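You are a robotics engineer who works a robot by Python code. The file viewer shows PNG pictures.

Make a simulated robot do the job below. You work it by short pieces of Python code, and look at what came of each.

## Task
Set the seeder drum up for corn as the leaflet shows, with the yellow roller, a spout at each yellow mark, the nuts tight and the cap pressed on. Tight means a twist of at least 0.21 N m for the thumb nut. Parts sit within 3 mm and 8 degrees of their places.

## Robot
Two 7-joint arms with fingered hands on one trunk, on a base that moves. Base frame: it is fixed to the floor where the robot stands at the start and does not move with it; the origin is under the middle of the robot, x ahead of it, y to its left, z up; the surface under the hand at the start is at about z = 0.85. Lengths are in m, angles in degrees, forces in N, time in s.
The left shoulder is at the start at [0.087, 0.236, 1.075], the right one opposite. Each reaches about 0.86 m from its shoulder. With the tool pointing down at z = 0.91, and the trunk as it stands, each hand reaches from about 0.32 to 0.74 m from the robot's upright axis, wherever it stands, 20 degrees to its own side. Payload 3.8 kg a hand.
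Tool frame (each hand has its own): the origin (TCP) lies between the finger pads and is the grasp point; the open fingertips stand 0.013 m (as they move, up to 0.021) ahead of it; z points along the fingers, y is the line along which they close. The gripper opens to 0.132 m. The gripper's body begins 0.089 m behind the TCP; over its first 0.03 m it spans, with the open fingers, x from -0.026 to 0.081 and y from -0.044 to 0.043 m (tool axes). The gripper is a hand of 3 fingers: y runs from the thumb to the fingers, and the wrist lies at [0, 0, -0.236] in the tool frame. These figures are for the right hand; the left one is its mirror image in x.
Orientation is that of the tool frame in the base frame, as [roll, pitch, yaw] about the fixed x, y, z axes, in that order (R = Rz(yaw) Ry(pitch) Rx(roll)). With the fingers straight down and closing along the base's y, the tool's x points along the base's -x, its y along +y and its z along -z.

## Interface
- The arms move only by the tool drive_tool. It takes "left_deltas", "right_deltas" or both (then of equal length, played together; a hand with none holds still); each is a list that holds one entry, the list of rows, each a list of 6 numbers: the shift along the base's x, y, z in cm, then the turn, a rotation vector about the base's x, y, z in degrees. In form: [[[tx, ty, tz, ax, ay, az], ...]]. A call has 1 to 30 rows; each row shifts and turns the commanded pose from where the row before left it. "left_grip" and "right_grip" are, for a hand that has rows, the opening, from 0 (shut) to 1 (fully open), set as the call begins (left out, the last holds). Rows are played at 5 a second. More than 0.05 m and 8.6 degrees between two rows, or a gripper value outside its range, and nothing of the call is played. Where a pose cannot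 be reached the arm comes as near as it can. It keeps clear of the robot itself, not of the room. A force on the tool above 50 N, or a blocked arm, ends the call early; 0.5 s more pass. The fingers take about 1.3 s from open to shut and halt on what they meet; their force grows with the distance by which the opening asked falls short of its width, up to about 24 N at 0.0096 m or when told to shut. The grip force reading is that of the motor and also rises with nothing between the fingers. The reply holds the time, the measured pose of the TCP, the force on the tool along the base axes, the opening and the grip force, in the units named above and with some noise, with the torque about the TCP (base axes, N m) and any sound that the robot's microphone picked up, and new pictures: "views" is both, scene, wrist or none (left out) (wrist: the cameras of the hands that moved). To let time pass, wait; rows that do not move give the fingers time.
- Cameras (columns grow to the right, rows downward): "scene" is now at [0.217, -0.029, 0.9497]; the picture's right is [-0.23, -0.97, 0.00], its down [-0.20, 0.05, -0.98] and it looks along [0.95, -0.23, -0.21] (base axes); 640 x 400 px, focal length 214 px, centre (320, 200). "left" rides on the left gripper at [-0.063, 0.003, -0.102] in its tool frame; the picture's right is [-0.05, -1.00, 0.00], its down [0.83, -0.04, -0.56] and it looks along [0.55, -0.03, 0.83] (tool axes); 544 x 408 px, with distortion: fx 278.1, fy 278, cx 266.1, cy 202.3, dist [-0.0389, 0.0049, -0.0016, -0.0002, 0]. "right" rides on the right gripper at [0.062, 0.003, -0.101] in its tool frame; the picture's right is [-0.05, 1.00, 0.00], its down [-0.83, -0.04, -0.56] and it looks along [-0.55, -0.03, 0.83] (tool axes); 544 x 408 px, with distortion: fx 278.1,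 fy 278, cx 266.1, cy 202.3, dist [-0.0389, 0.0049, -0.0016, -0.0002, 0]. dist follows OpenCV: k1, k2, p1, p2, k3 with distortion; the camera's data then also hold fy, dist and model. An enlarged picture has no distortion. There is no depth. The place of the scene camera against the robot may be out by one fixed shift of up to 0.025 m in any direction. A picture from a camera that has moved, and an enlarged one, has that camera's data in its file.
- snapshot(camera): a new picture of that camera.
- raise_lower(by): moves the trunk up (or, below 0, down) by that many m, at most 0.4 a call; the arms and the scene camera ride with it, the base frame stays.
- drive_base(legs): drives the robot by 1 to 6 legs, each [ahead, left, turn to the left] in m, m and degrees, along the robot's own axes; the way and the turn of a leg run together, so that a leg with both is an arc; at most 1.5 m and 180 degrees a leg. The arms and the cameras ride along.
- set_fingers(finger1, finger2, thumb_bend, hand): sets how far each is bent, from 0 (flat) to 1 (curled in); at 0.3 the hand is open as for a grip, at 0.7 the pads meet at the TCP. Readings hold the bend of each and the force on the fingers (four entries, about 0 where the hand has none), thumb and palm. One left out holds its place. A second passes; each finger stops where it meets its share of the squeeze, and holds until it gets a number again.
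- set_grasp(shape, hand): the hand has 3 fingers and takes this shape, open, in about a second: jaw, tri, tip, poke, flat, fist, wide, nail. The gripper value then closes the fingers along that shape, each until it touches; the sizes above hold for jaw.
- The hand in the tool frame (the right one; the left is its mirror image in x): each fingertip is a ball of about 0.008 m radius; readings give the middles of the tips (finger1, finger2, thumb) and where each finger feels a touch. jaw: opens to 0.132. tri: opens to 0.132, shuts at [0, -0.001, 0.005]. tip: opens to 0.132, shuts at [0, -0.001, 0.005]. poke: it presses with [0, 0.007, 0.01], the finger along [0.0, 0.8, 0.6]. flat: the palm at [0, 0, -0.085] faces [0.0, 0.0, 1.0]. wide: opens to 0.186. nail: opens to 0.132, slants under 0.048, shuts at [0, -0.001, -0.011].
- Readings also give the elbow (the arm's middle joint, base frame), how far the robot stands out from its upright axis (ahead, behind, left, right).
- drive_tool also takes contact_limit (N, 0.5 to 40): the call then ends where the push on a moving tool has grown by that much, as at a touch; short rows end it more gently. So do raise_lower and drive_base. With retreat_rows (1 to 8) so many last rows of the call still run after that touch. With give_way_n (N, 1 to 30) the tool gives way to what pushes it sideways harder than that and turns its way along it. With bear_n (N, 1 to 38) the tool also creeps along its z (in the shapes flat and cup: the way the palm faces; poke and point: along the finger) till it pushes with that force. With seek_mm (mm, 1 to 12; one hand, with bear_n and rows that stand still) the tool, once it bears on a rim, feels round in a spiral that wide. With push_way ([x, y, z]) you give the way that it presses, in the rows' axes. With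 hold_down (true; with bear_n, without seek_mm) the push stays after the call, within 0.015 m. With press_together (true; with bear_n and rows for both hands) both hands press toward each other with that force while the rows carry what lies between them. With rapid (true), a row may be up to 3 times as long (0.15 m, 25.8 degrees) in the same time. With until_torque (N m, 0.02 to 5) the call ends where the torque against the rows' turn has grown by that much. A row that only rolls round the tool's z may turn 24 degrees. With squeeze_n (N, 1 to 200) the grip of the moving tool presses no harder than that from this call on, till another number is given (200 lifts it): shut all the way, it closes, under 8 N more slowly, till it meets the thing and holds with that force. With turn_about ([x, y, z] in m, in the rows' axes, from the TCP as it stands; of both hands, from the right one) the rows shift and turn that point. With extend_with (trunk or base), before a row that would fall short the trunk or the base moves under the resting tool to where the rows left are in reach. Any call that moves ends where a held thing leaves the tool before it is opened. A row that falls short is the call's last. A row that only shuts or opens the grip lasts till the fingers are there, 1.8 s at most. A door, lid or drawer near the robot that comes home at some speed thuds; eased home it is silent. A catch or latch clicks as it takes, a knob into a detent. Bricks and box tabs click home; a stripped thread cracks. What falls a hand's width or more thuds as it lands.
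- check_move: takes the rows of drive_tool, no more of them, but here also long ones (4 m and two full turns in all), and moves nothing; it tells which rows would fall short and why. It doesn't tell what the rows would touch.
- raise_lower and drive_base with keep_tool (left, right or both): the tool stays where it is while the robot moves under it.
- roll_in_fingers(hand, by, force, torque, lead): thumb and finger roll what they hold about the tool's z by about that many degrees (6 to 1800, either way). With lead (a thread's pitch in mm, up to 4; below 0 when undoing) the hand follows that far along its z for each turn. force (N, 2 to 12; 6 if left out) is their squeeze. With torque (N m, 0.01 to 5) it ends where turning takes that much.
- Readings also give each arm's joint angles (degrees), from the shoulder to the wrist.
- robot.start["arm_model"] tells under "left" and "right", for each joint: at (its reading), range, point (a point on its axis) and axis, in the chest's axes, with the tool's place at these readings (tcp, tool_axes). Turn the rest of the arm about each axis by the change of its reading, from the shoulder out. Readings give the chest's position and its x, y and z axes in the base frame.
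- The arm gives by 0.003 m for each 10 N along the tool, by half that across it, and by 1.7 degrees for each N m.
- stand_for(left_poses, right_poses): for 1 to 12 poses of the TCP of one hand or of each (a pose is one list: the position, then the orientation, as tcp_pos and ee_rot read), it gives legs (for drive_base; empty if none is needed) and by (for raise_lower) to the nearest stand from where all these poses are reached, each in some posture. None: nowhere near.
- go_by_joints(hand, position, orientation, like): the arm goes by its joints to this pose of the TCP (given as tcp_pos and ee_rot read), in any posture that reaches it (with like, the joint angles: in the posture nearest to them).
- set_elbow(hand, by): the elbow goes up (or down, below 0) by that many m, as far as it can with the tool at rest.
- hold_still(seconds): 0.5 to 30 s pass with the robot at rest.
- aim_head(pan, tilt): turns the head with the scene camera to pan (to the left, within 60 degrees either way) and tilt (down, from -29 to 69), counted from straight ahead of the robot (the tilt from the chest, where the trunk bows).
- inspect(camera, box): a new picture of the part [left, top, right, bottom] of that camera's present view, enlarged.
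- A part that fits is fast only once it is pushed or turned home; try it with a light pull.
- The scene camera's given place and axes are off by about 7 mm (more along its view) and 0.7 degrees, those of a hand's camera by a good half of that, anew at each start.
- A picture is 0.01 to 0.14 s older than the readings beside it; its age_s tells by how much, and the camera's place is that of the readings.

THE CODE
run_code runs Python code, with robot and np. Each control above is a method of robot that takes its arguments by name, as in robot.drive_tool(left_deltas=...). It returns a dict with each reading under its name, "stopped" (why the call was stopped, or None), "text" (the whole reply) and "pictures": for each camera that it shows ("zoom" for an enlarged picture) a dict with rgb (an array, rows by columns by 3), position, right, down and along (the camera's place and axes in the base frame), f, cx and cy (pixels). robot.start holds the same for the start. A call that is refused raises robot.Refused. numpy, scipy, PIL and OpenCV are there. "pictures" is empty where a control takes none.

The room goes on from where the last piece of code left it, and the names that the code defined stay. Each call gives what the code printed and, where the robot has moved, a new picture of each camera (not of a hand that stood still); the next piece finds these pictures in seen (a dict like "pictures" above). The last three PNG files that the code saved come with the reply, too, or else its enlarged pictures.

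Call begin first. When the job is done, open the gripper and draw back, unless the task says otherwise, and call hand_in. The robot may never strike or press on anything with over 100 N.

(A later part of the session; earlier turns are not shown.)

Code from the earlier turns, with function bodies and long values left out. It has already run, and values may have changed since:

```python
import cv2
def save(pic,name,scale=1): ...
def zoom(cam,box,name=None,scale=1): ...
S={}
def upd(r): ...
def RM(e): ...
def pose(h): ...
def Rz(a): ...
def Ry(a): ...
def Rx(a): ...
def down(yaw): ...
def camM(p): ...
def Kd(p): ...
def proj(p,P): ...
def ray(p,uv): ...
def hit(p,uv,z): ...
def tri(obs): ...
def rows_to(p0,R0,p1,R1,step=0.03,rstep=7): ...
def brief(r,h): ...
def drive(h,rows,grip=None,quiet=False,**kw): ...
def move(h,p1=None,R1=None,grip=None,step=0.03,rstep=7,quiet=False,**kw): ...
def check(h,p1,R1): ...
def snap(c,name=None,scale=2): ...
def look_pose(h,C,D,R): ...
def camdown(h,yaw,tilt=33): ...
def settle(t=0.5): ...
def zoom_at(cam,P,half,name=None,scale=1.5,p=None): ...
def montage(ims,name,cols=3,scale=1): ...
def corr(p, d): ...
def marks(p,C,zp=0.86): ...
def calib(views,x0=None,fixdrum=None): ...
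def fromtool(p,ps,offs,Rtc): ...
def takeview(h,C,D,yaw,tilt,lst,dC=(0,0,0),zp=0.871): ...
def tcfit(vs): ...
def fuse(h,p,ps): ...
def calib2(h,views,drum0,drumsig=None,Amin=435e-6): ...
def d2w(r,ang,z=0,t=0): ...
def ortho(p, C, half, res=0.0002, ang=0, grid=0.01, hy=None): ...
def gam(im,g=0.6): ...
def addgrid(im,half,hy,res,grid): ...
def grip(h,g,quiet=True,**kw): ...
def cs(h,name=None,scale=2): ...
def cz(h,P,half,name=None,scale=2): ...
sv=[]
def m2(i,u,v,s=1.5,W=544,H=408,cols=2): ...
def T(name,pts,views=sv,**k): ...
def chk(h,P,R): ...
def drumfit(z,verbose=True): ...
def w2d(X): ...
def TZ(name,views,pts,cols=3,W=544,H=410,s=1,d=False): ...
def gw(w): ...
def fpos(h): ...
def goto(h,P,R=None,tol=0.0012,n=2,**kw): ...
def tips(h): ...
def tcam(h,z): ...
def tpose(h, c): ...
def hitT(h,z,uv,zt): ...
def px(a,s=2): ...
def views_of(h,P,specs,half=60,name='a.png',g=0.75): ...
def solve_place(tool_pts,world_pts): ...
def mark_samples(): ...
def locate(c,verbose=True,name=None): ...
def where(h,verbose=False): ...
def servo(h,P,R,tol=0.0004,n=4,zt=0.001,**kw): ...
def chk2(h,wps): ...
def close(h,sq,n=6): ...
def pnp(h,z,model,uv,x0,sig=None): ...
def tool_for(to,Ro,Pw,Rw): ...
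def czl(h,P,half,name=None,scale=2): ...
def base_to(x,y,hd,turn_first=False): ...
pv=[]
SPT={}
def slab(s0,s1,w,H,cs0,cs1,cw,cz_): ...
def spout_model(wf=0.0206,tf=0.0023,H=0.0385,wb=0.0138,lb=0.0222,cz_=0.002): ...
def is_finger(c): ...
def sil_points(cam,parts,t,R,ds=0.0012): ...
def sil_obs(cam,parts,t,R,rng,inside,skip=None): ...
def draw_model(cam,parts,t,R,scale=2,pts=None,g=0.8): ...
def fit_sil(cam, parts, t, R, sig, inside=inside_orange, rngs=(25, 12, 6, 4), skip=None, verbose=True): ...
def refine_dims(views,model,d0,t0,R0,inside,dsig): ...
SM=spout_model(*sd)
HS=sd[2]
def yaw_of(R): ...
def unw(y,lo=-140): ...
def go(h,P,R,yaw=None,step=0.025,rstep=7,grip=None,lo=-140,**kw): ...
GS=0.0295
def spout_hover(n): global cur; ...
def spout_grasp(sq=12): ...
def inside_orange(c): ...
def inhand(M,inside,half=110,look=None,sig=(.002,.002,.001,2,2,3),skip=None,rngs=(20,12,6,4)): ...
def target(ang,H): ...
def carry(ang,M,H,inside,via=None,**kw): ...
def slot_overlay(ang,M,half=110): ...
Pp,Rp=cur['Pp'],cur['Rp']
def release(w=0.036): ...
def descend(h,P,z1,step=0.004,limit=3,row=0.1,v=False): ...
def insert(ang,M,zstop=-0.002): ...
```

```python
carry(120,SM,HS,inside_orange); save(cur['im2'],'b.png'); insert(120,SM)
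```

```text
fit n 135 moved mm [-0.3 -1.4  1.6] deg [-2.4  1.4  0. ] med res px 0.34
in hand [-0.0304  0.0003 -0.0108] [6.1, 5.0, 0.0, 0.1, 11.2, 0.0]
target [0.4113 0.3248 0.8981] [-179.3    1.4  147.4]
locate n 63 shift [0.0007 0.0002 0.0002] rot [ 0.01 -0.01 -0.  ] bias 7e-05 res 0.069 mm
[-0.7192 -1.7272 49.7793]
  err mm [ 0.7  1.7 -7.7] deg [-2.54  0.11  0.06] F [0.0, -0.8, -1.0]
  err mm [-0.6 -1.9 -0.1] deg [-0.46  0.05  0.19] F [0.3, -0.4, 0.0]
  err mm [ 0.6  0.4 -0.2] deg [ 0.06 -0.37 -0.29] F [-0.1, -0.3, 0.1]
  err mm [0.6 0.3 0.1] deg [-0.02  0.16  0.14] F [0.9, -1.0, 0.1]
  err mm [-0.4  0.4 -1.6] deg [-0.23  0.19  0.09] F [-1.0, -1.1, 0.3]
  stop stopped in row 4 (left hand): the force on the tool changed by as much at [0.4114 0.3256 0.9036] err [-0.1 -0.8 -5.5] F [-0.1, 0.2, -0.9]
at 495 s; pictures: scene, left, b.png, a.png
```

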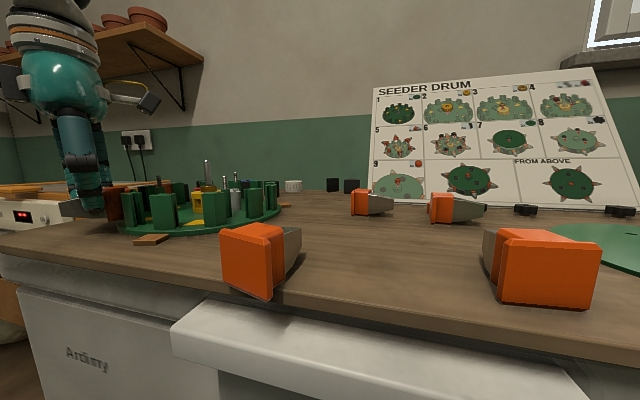

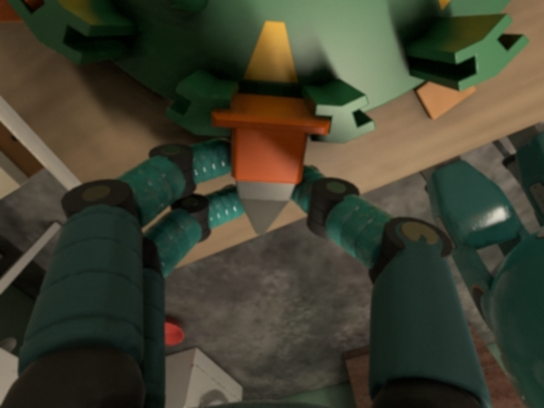

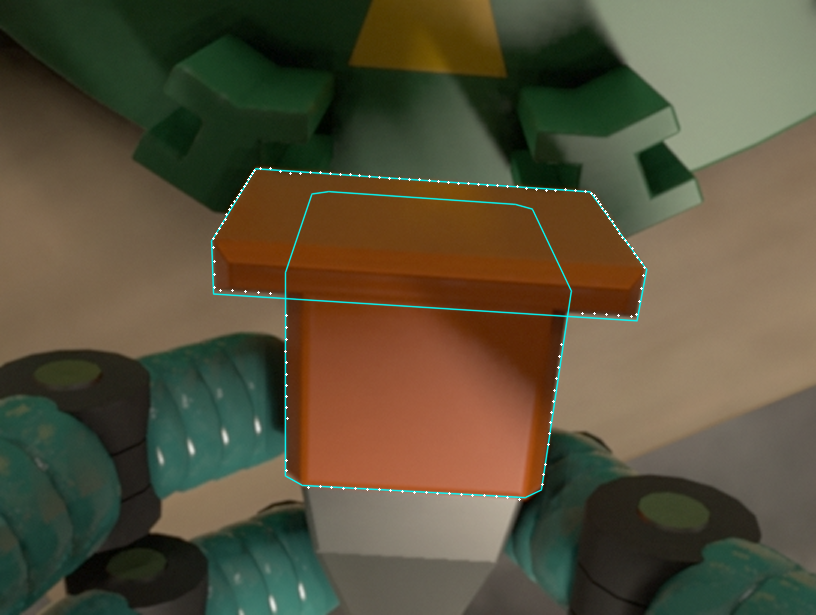

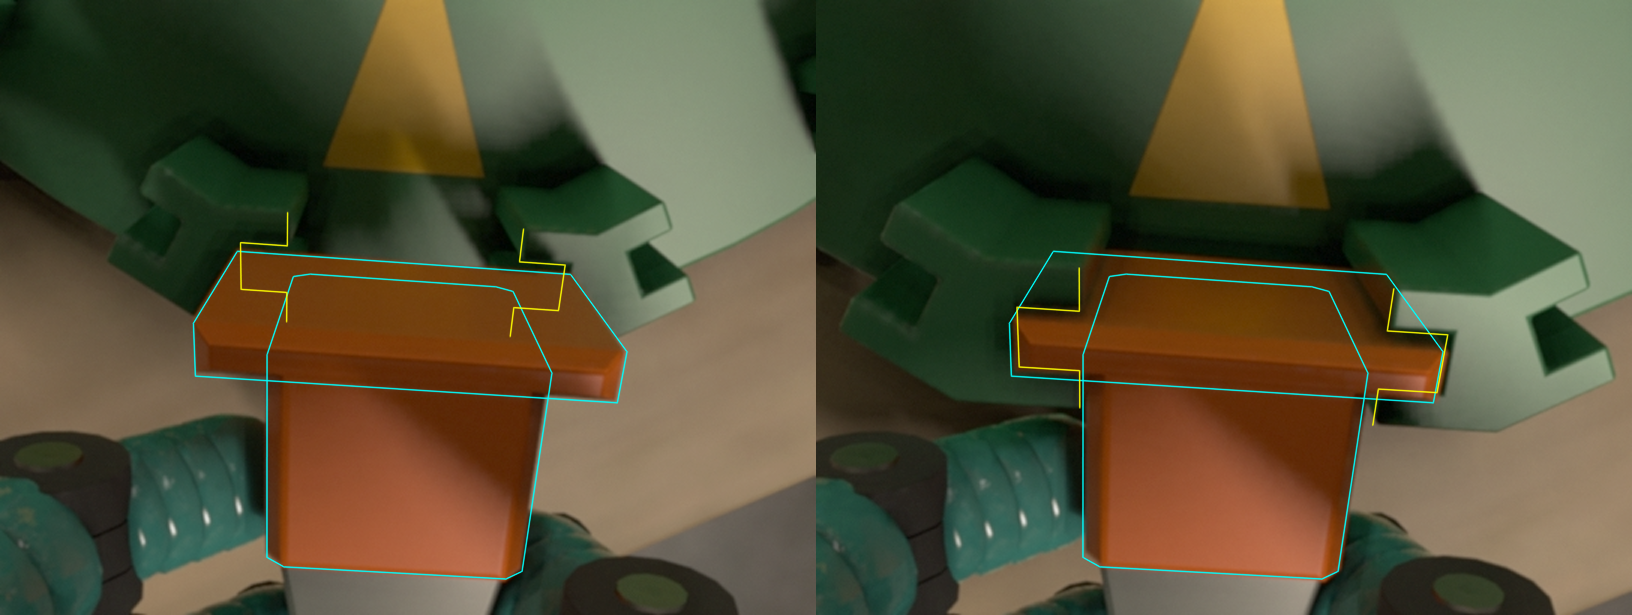

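```python
Pp=cur['Pp']; descend('left',Pp,Pp[2]-0.002,step=0.003,limit=4,v=True); print(S['left_finger forces'])
save(slot_overlay(120,SM),'a.png',1.2)
```

```text
stop stopped in row 2 (left hand): the force on the tool changed by as much at [0.411  0.3248 0.8976] err [ 0.3 -0.   0.5] F [-0.6, -0.2, 1.5]
0.9036 e[-0.1 -0.8] F[ 0.8 -1.8 -0.3]
0.9018 e[-0.1 -0.6] F[-0.2 -1.3  0.1]
0.8981 e[ 0.1 -0.4] F[ 0.7  0.  -0.4]
0.8976 e[ 0.1 -0.2] F[0.2 0.5 3. ]
[8.0, 4.7, 0.0, 0.0, 12.5, 0.0]
at 501 s; pictures: scene, left, a.png
```

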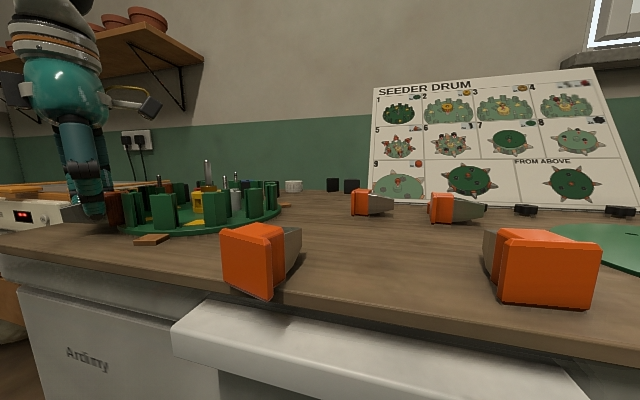

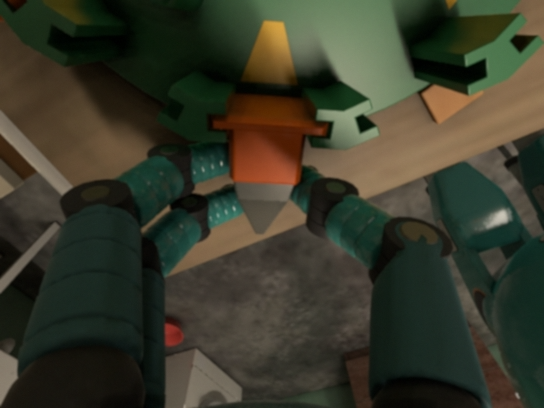

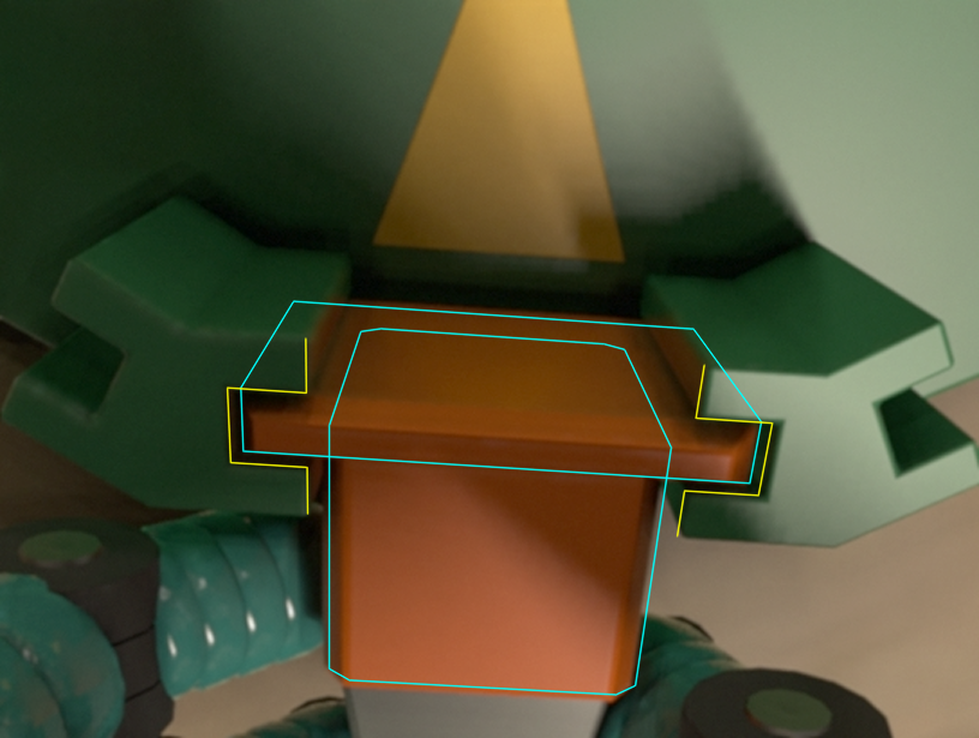

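```python
def insert(ang,M,zstop=-0.002,ok=0.0018):
    Pp,Rp=cur['Pp'],cur['Rp']
    servo('left',Pp+[0,0,0.044],Rp,contact_limit=3,n=3); im=slot_overlay(ang,M)
    r=descend('left',Pp,Pp[2]+zstop,step=0.005,limit=3)
    z=where('left')[0][2]-Pp[2]
    if ok<z<0.032: r=descend('left',Pp,Pp[2]+zstop,step=0.004,limit=4); z=where('left')[0][2]-Pp[2]
    print('height over the seat mm',round(z*1000,1),S['left_finger forces'])
    montage([im,slot_overlay(ang,M)],'a.png',2); return z
release()
go('left',[0.50,0.12,1.0],down(30))
spout_hover('e'); spout_grasp(); montage([cur['im0'],cur['im1']],'a.png',2)
```

```text
fit n 130 moved mm [2.  0.4 0.1] deg [ 0.  -0.   0.7] med res px 0.28
[0.5667 0.0234 0.9017] -101.69843462168467
t=514.5 left p=[ 0.5622 -0.006   0.9101] e=[179.9, 0.0, -101.5] F=[-0.3, -0.4, -0.3] T=[0.01, 0.02, -0.01] w=0.0403 g=0.0 stop=None
at [0.2139 1.2954 2.5247]
closed w 0.0195 g 11.6 [6.0, 4.2, 0.1, 0.0, 10.5, 0.1] [-0.0117  0.0191  0.0059  0.0121  0.0142  0.0051 -0.0004 -0.0186  0.0038] F [0.0, -0.6, 0.4]
fit n 133 moved mm [-1.1 -0.6 -1. ] deg [ 0.7  0.7 -1. ] med res px 0.35
in hand [-0.0294 -0.0009 -0.0078]
at 520 s; pictures: scene, left, a.png
```

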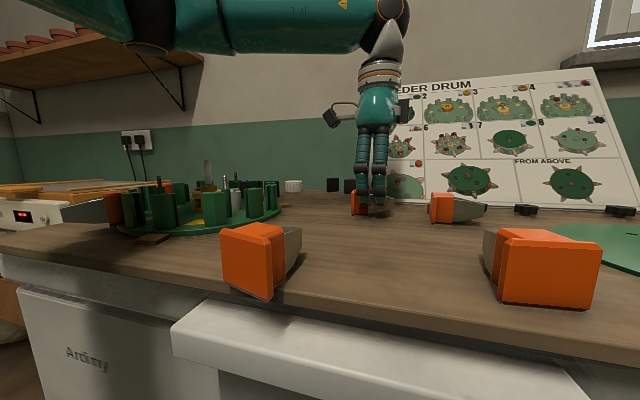

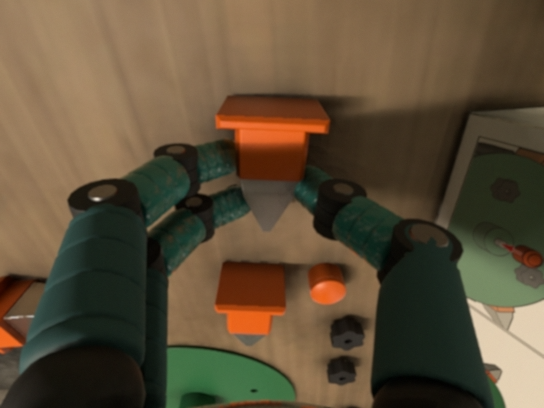

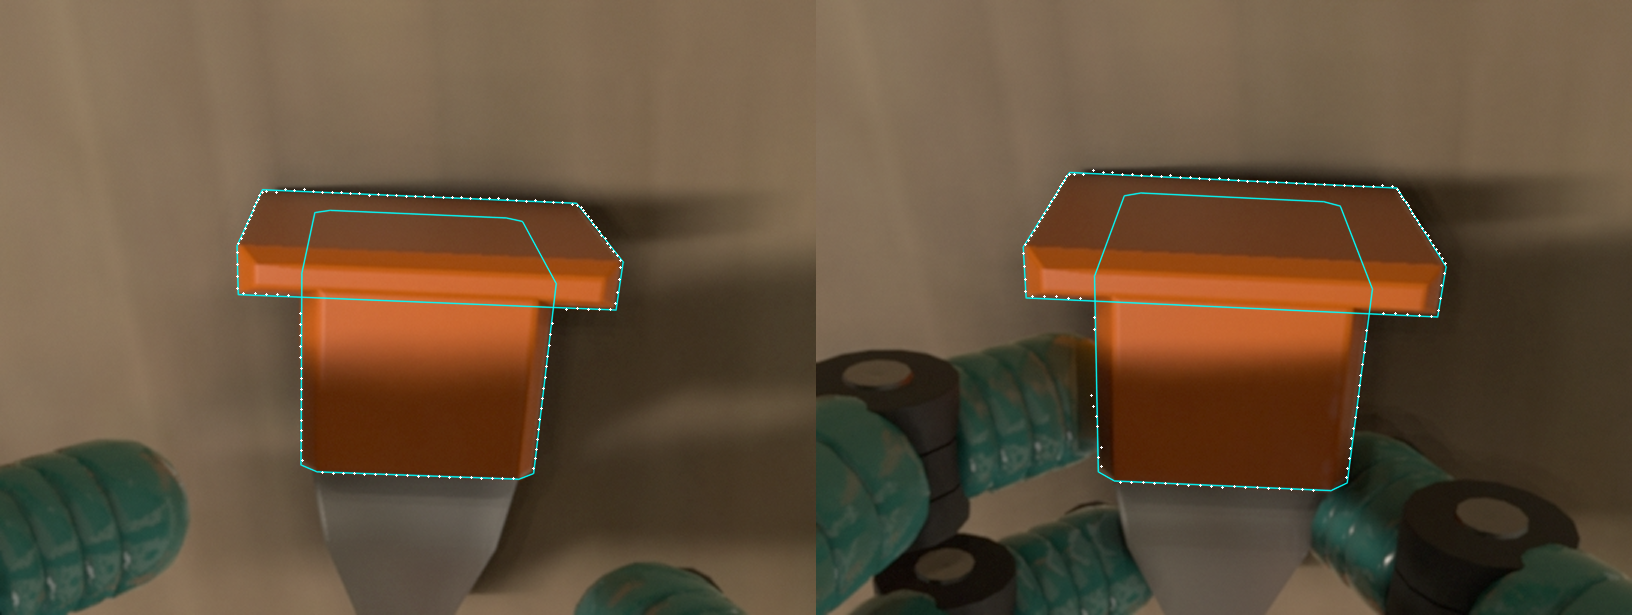

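```python
carry(180,SM,HS,inside_orange); z=insert(180,SM)
```

```text
fit n 125 moved mm [ 0.  -0.2  0.1] deg [ 0.4 -0.4  0.2] med res px 0.38
in hand [-0.0294 -0.0011 -0.0077] [7.0, 3.8, 0.1, 0.1, 11.2, 0.0]
target [0.4041 0.199  0.9018] [ 178.7    0.3 -154. ]
locate n 65 shift [-0.0005  0.0004  0.0009] rot [-0.   -0.01  0.01] bias 0.00012 res 0.054 mm
[-0.8111  0.9048 50.7507]
  err mm [ 0.8 -1.  -6.6] deg [-0.16  0.38  0.33] F [0.5, -0.2, 0.1]
  err mm [-0.4  0.3  0.3] deg [-0.   -0.1   0.36] F [0.6, 0.7, -0.1]
  err mm [-0.4 -0.6 -0.7] deg [ 0.47 -0.01 -0.17] F [-0.1, 1.2, -0.8]
  err mm [ 0.5  0.6 -0.4] deg [-0.02  0.05 -0.13] F [0.4, -0.9, 0.1]
  stop stopped in row 2 (left hand): the force on the tool changed by as much at [0.4039 0.1991 0.901 ] err [ 0.2 -0.1  0.8] F [-0.5, 0.1, 0.5]
height over the seat mm -0.8 [7.4, 3.8, 0.0, 0.1, 11.6, 0.0]
at 551 s; pictures: scene, left, a.png
```

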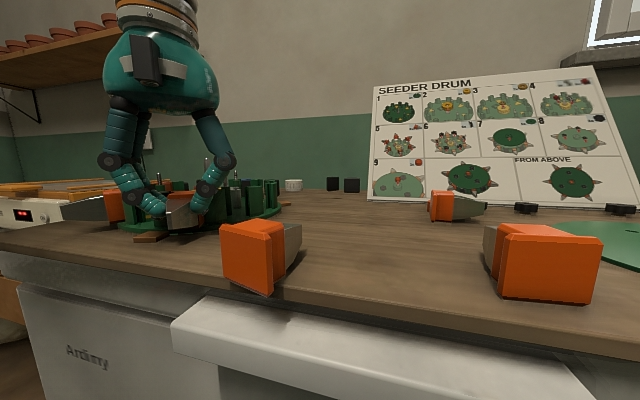

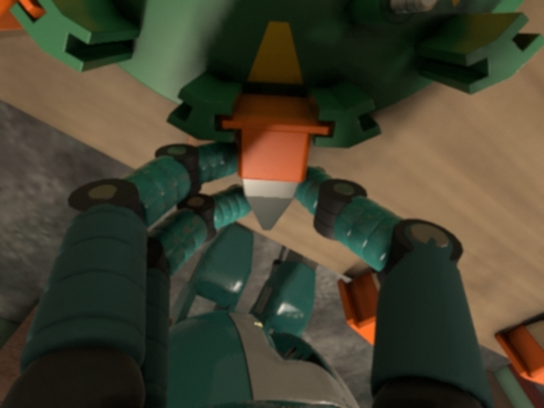

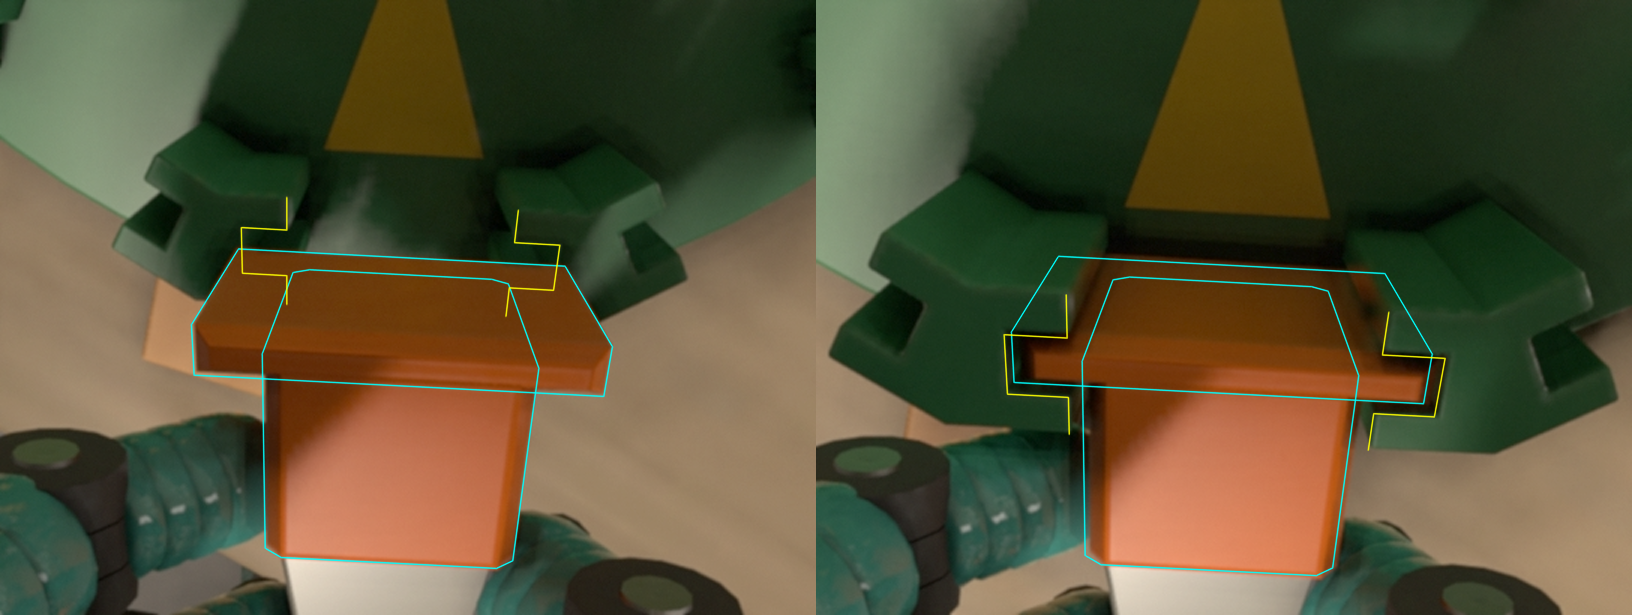

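```python
release()
print(tri([(pv[0],m2(0,637,95)),(pv[1],m2(1,1327,121))]))
go('left',[0.50,0.05,1.0],down(60))
spout_hover('f'); spout_grasp(); montage([cur['im0'],cur['im1']],'a.png',2)
```

```text
(array([ 0.5888, -0.0997,  0.8808]), [array([-0. , -0.2]), array([0. , 0.2])])
fit n 123 moved mm [ 0.8 -0.7  0.2] deg [ 0.  -0.  -1.1] med res px 0.62
[ 0.5405 -0.0825  0.9017] -101.91381501591185
t=564.5 left p=[ 0.5354 -0.1125  0.9093] e=[-179.9, -0.2, -102.1] F=[-0.2, -0.7, -0.7] T=[-0.03, -0.03, 0.02] w=0.0394 g=0.1 stop=None
at [-1.0598 -1.3836  0.6904]
closed w 0.0182 g 12.6 [6.3, 4.9, 0.0, 0.0, 11.5, 0.0] [-0.0116  0.0205  0.0055  0.0123  0.0145  0.005   0.0004 -0.0176  0.0039] F [0.0, -0.1, -0.7]
fit n 124 moved mm [ 0.7  0.8 -1.1] deg [ 0.7  0.  -0.9] med res px 0.27
in hand [-0.0304  0.0001 -0.0101]
at 570 s; pictures: scene, left, a.png
```

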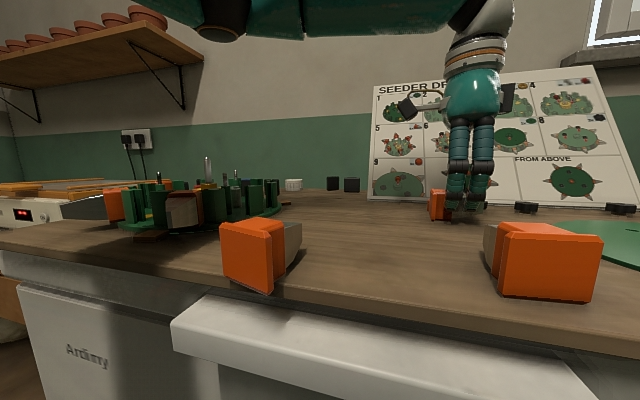

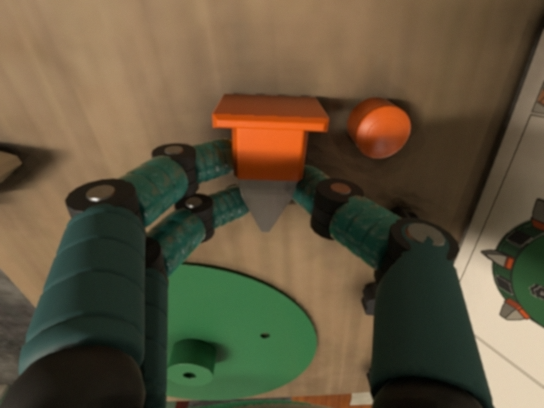

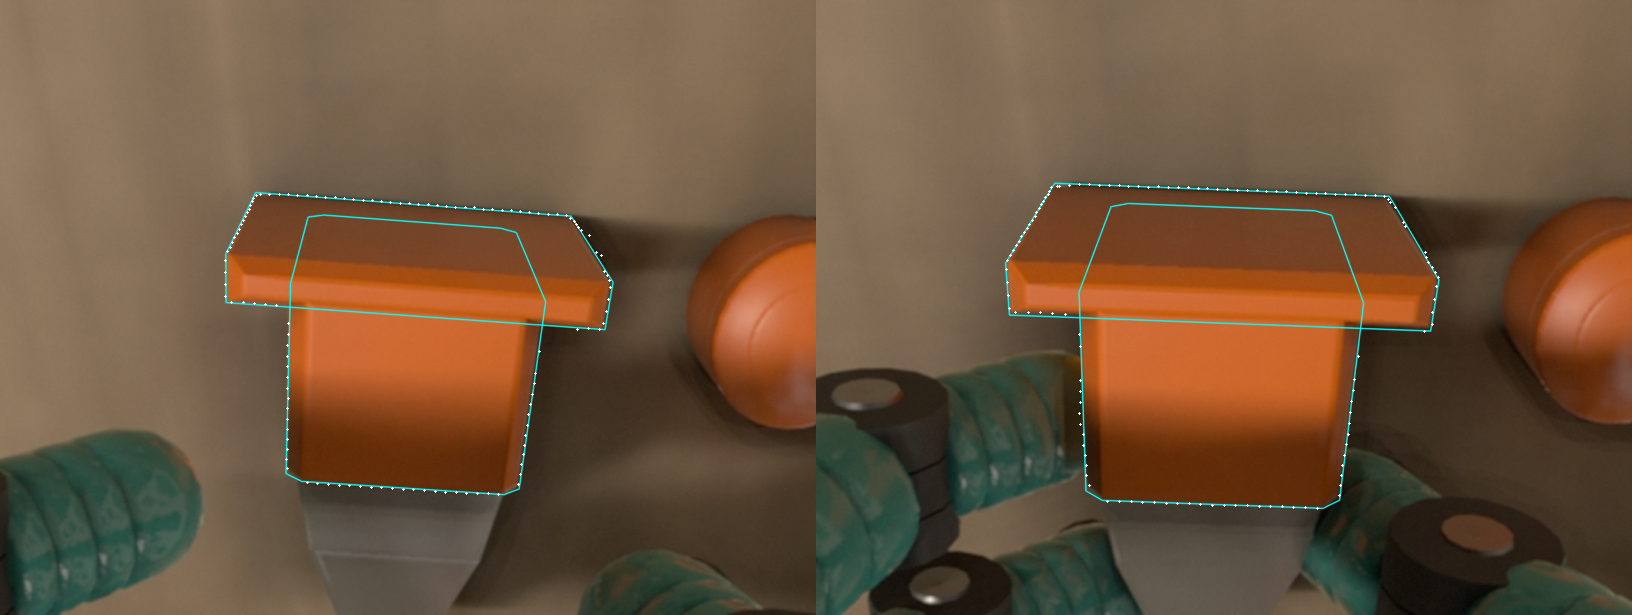

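```python
carry(240,SM,HS,inside_orange); z=insert(240,SM)
```

```text
fit n 86 moved mm [-0.2 -0.2  0.7] deg [-1.4  1.4  0.7] med res px 0.4
in hand [-0.0306 -0.0001 -0.0094] [6.3, 4.6, 0.1, 0.0, 11.3, 0.0]
target [0.5109 0.1263 0.8997] [-179.3    1.1  -93.9]
locate n 53 shift [0.     0.0001 0.    ] rot [ 0.  0. -0.] bias 3e-05 res 0.039 mm
[ 1.4294 -0.843  51.9988]
  err mm [-1.4  0.8 -8. ] deg [ 1.23 -1.55  0.67] F [-0.2, 0.7, 0.2]
  err mm [ 1.2 -0.5 -1.2] deg [ 0.35  0.1  -0.18] F [1.2, 0.6, -1.4]
  err mm [-0.2  0.  -1.1] deg [-0.09  0.08 -0.16] F [0.2, 0.7, -0.8]
  err mm [-0.2  0.   0.2] deg [-0.04  0.03 -0.17] F [0.4, -0.2, -1.0]
  stop stopped in row 2 (left hand): the force on the tool changed by as much at [0.5104 0.126  0.8991] err [0.6 0.3 0.6] F [-0.3, -0.1, 1.6]
height over the seat mm -0.6 [7.7, 4.8, 0.0, 0.0, 12.5, 0.0]
at 602 s; pictures: scene, left, a.png
```

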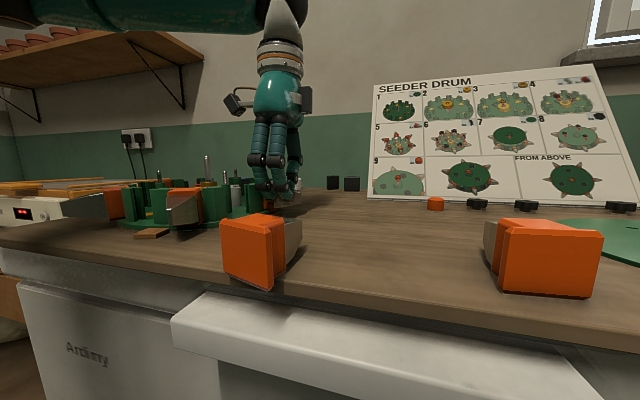

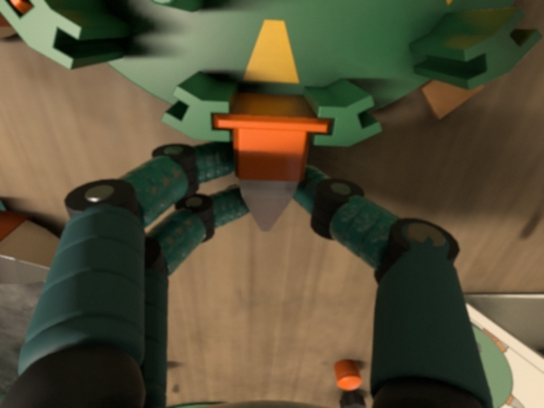

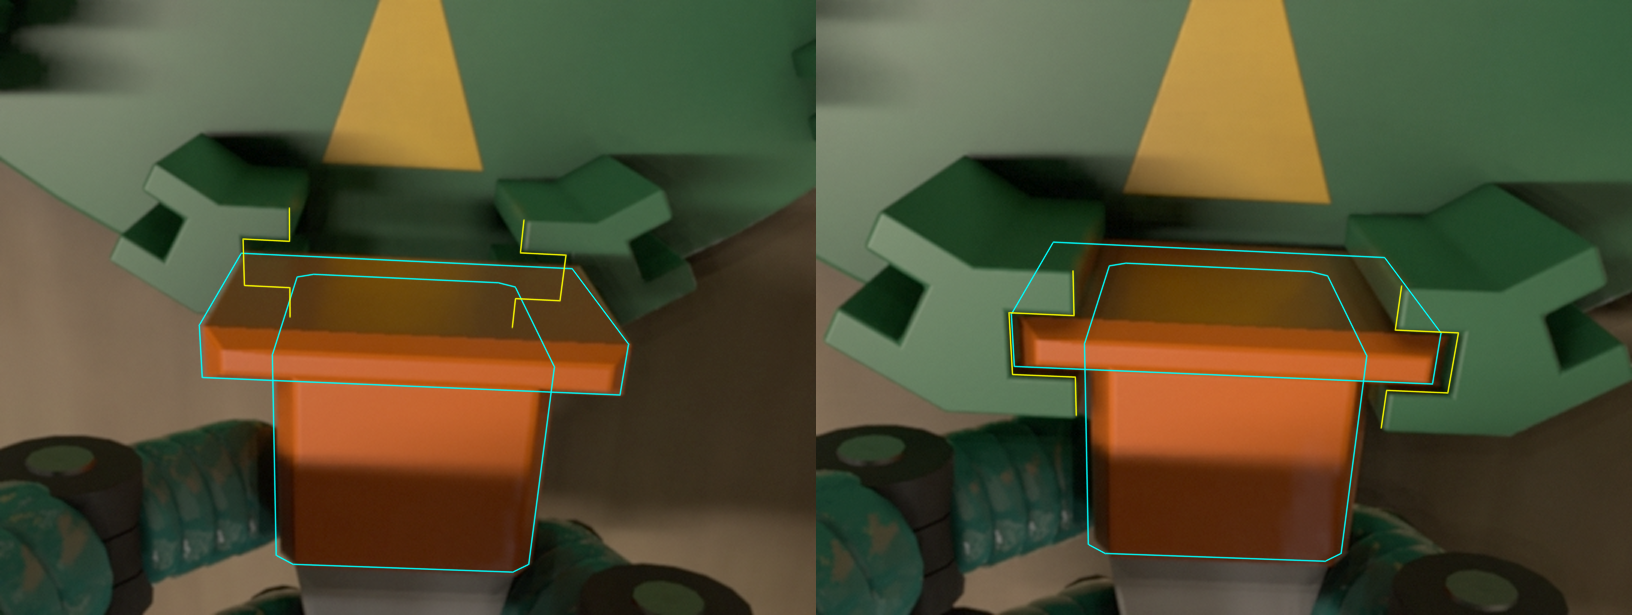

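```python
release()
c_,a_=SPT['a']; P=c_+Rz(a_)[:,0]*GS
print(chk2('left',[([P[0],P[1],0.99],down(a_+180)),([P[0],P[1],0.892],down(a_+180))]))
spout_hover('a'); save(cur['im0'],'a.png')
```

```text
every row is in reach
fit n 133 moved mm [ 1.7  0.9 -0.6] deg [-0.  -0.   0.5] med res px 0.19
[0.3352 0.0828 0.9017] -19.74177805461532
at 612 s; pictures: scene, left, a.png
```

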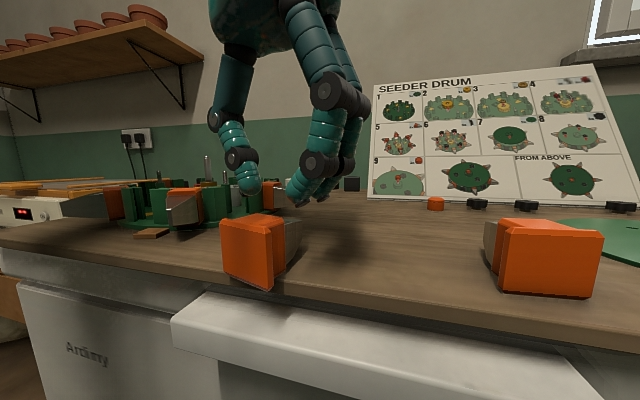

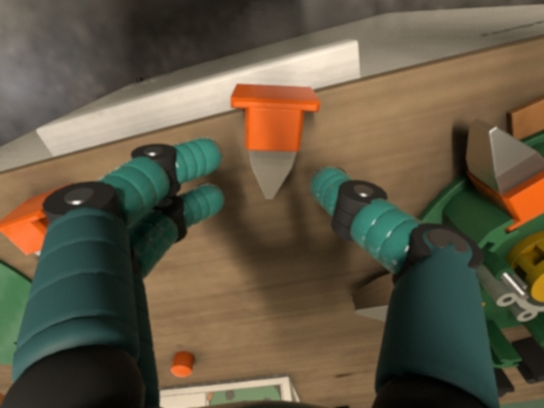

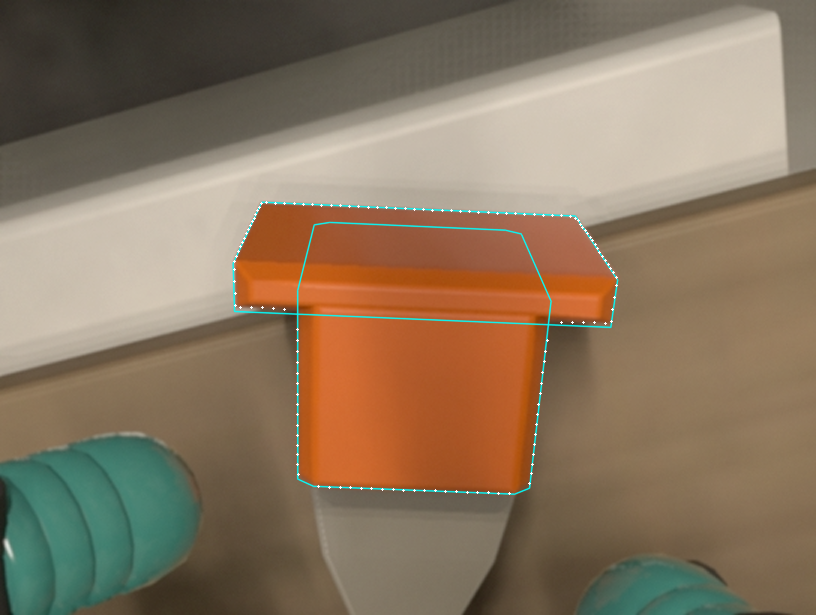

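```python
spout_grasp(); save(cur['im1'],'b.png')
ff=S['left_finger forces']; assert ff[0]>1.5 and ff[1]>1.0 and ff[4]>5
carry(300,SM,HS,inside_orange); z=insert(300,SM)
```

```text
t=614.9 left p=[0.3638 0.0716 0.9093] e=[179.9, 0.2, -19.7] F=[-0.8, -0.5, -0.5] T=[-0.01, -0.01, 0.0] w=0.0394 g=0.2 stop=None
at [ 0.5458  0.1227 -0.5049]
closed w 0.0187 g 12.4 [5.9, 5.2, 0.0, 0.0, 11.1, 0.1] [-0.012   0.0213  0.0052  0.0118  0.0154  0.0052 -0.0002 -0.0167  0.0043] F [0.1, -0.5, 0.8]
fit n 126 moved mm [-0.9  0.7 -0.1] deg [1.4 0.8 0.1] med res px 0.15
in hand [-0.0309  0.0011 -0.0102]
fit n 117 moved mm [-0.3 -0.5  0.2] deg [-0.9  0.5  0.2] med res px 0.19
in hand [-0.0312  0.0006 -0.01  ] [5.9, 4.7, 0.0, 0.0, 10.6, 0.0]
target [0.6271 0.184  0.8991] [179.7   0.9 -33.3]
locate n 64 shift [-0.0001 -0.0004  0.0006] rot [-0. -0. -0.] bias 9e-05 res 0.042 mm
[-0.3579 -0.2409 52.0001]
  err mm [ 0.3  0.3 -8. ] deg [ 1.04 -0.14 -0.06] F [-0.4, -0.2, -1.3]
  err mm [-1.4  0.6 -2. ] deg [ 0.24 -0.27  0.5 ] F [0.5, 0.3, -0.6]
  err mm [ 0.4 -0.2  0.1] deg [0.12 0.27 0.12] F [0.0, 0.0, -0.9]
  err mm [1.2 0.7 0.1] deg [-0.32  0.2  -0.48] F [-0.1, 0.2, -2.2]
  stop stopped in row 2 (left hand): the force on the tool changed by as much at [0.6271 0.1837 0.8986] err [-0.1  0.3  0.5] F [-0.8, 0.5, 0.3]
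height over the seat mm -0.5 [6.7, 5.1, 0.0, 0.0, 11.9, 0.0]
at 651 s; pictures: scene, left, b.png, a.png
```

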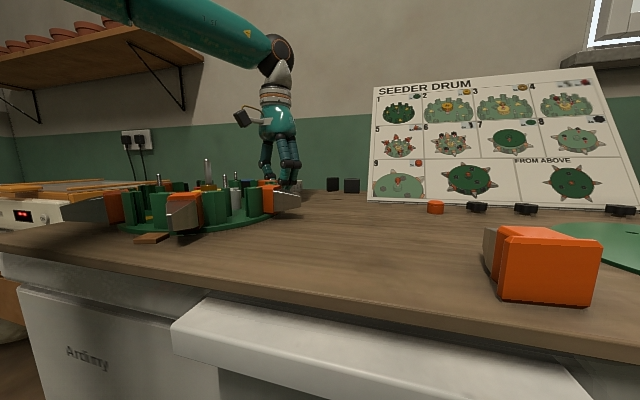

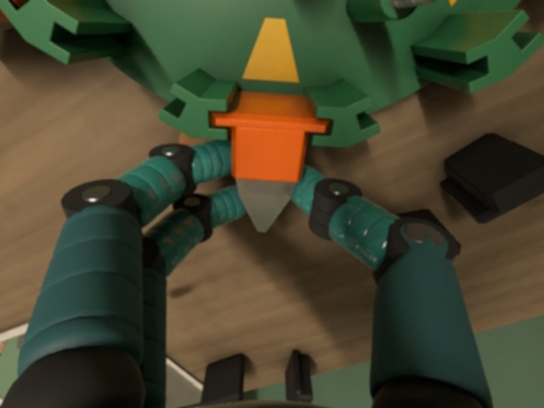

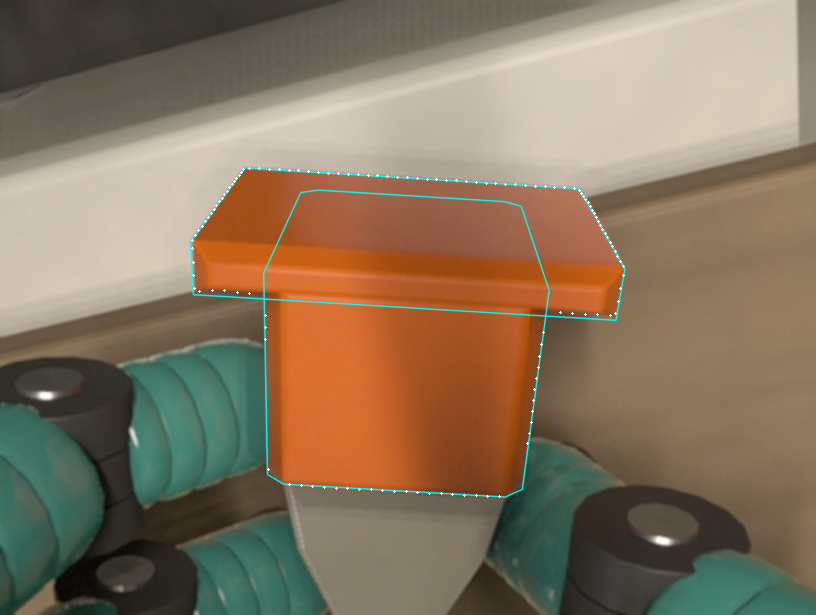

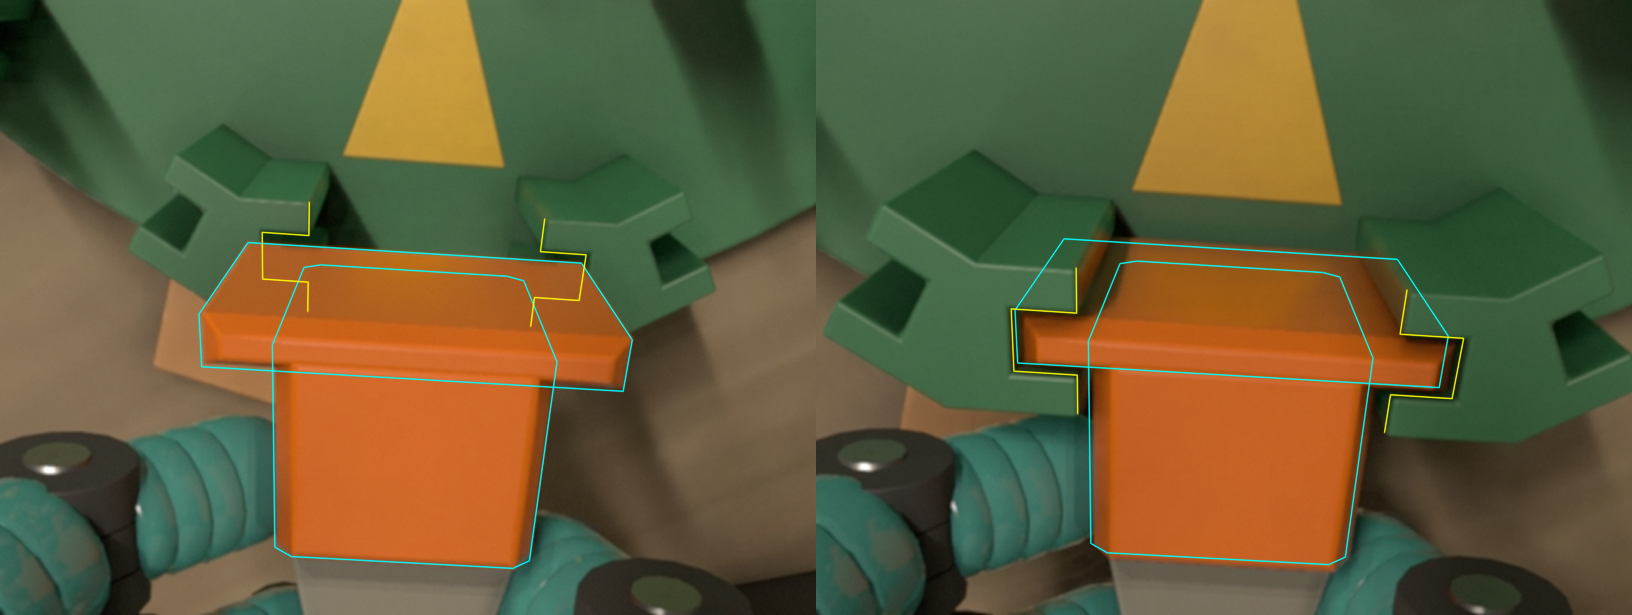

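```python
release()
go('left',[0.62,0.25,1.0],down(40)); 
kv2=[]
for P in [(0.69,0.295,0.90),(0.655,0.41,0.90)]:
    R=camdown('left',0,33); go('left',look_pose('left',P,0.22,R),R); settle(); kv2.append(cz('left',P,100))
montage([gam(ortho(v,[P[0],P[1],0.9012],0.07,0.000175,0,0.01),0.5) for v,P in zip(kv2,[(0.69,0.295),(0.655,0.41)])],'a.png',2)
```

```text
at 665 s; pictures: scene, left, a.png
```

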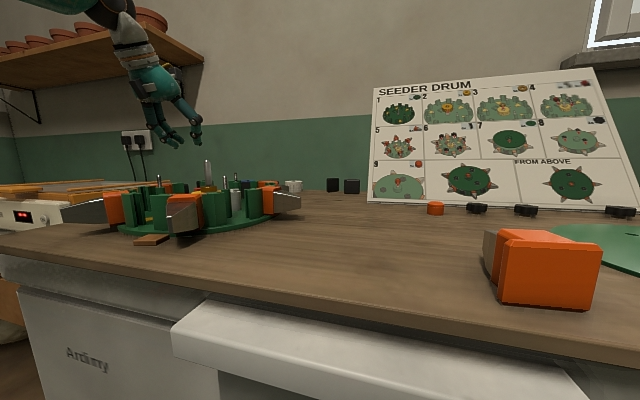

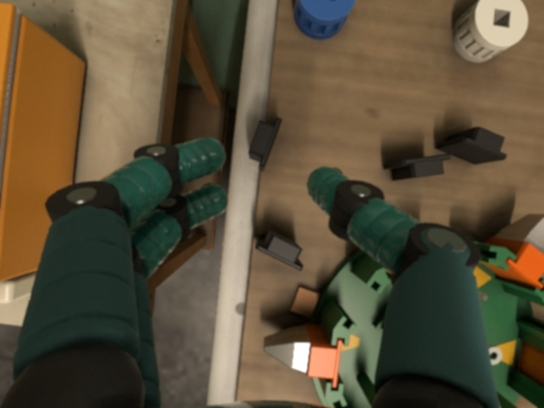

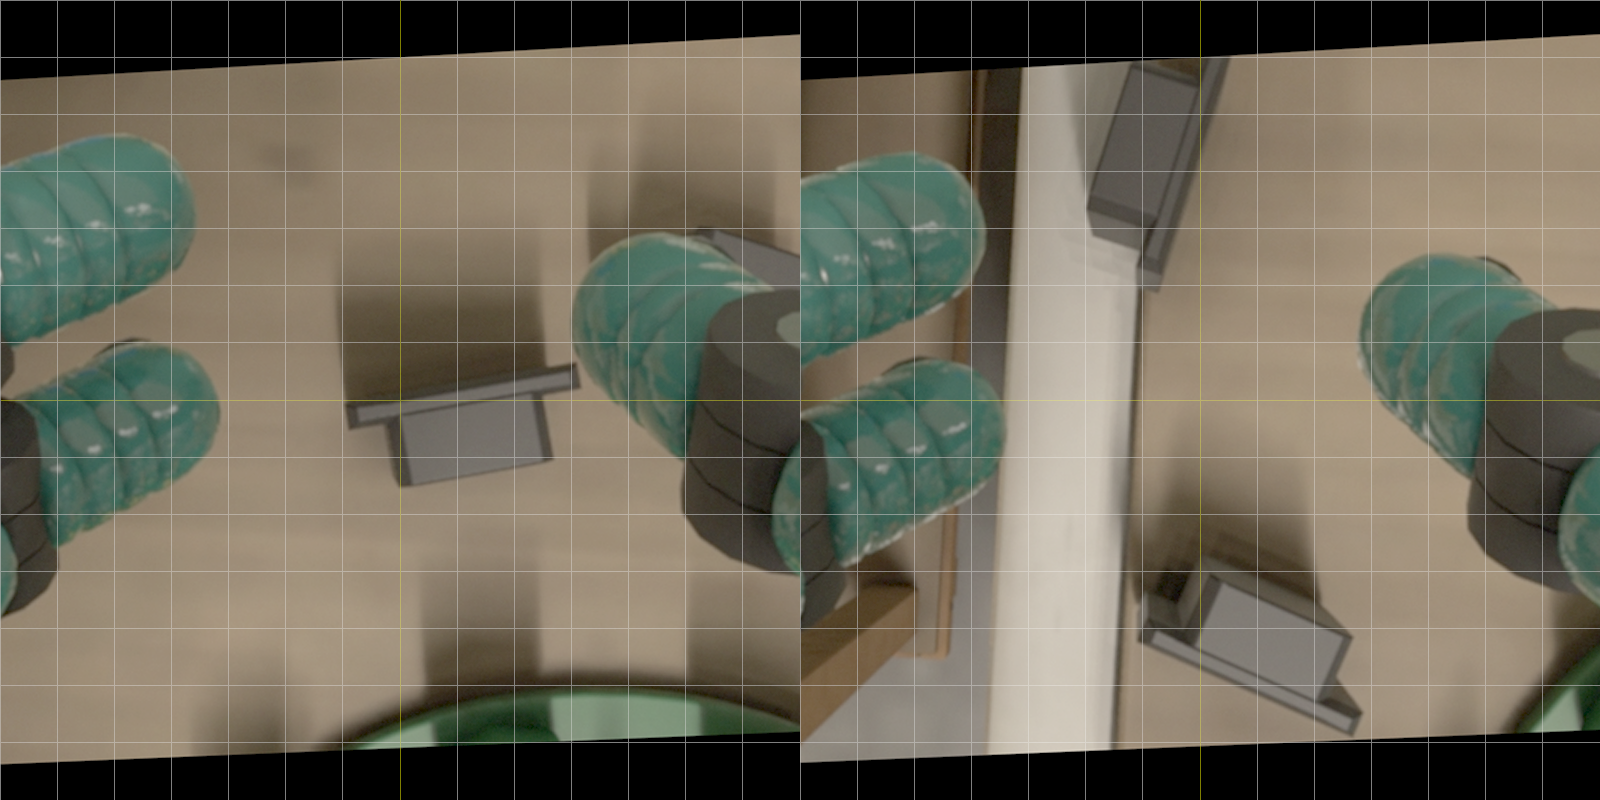

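```python
now=cs('left')
go('left',[0.66,0.30,1.04],camdown('left',0,40),grip=1.0); settle(); now2=cs('left')
montage([gam(ortho(v,[0.70,0.27,0.901],0.16,0.0004,0,0.02),0.7) for v in [sv[0],now2]],'a.png',2)
```

```text
at 667 s; pictures: scene, left, a.png
```

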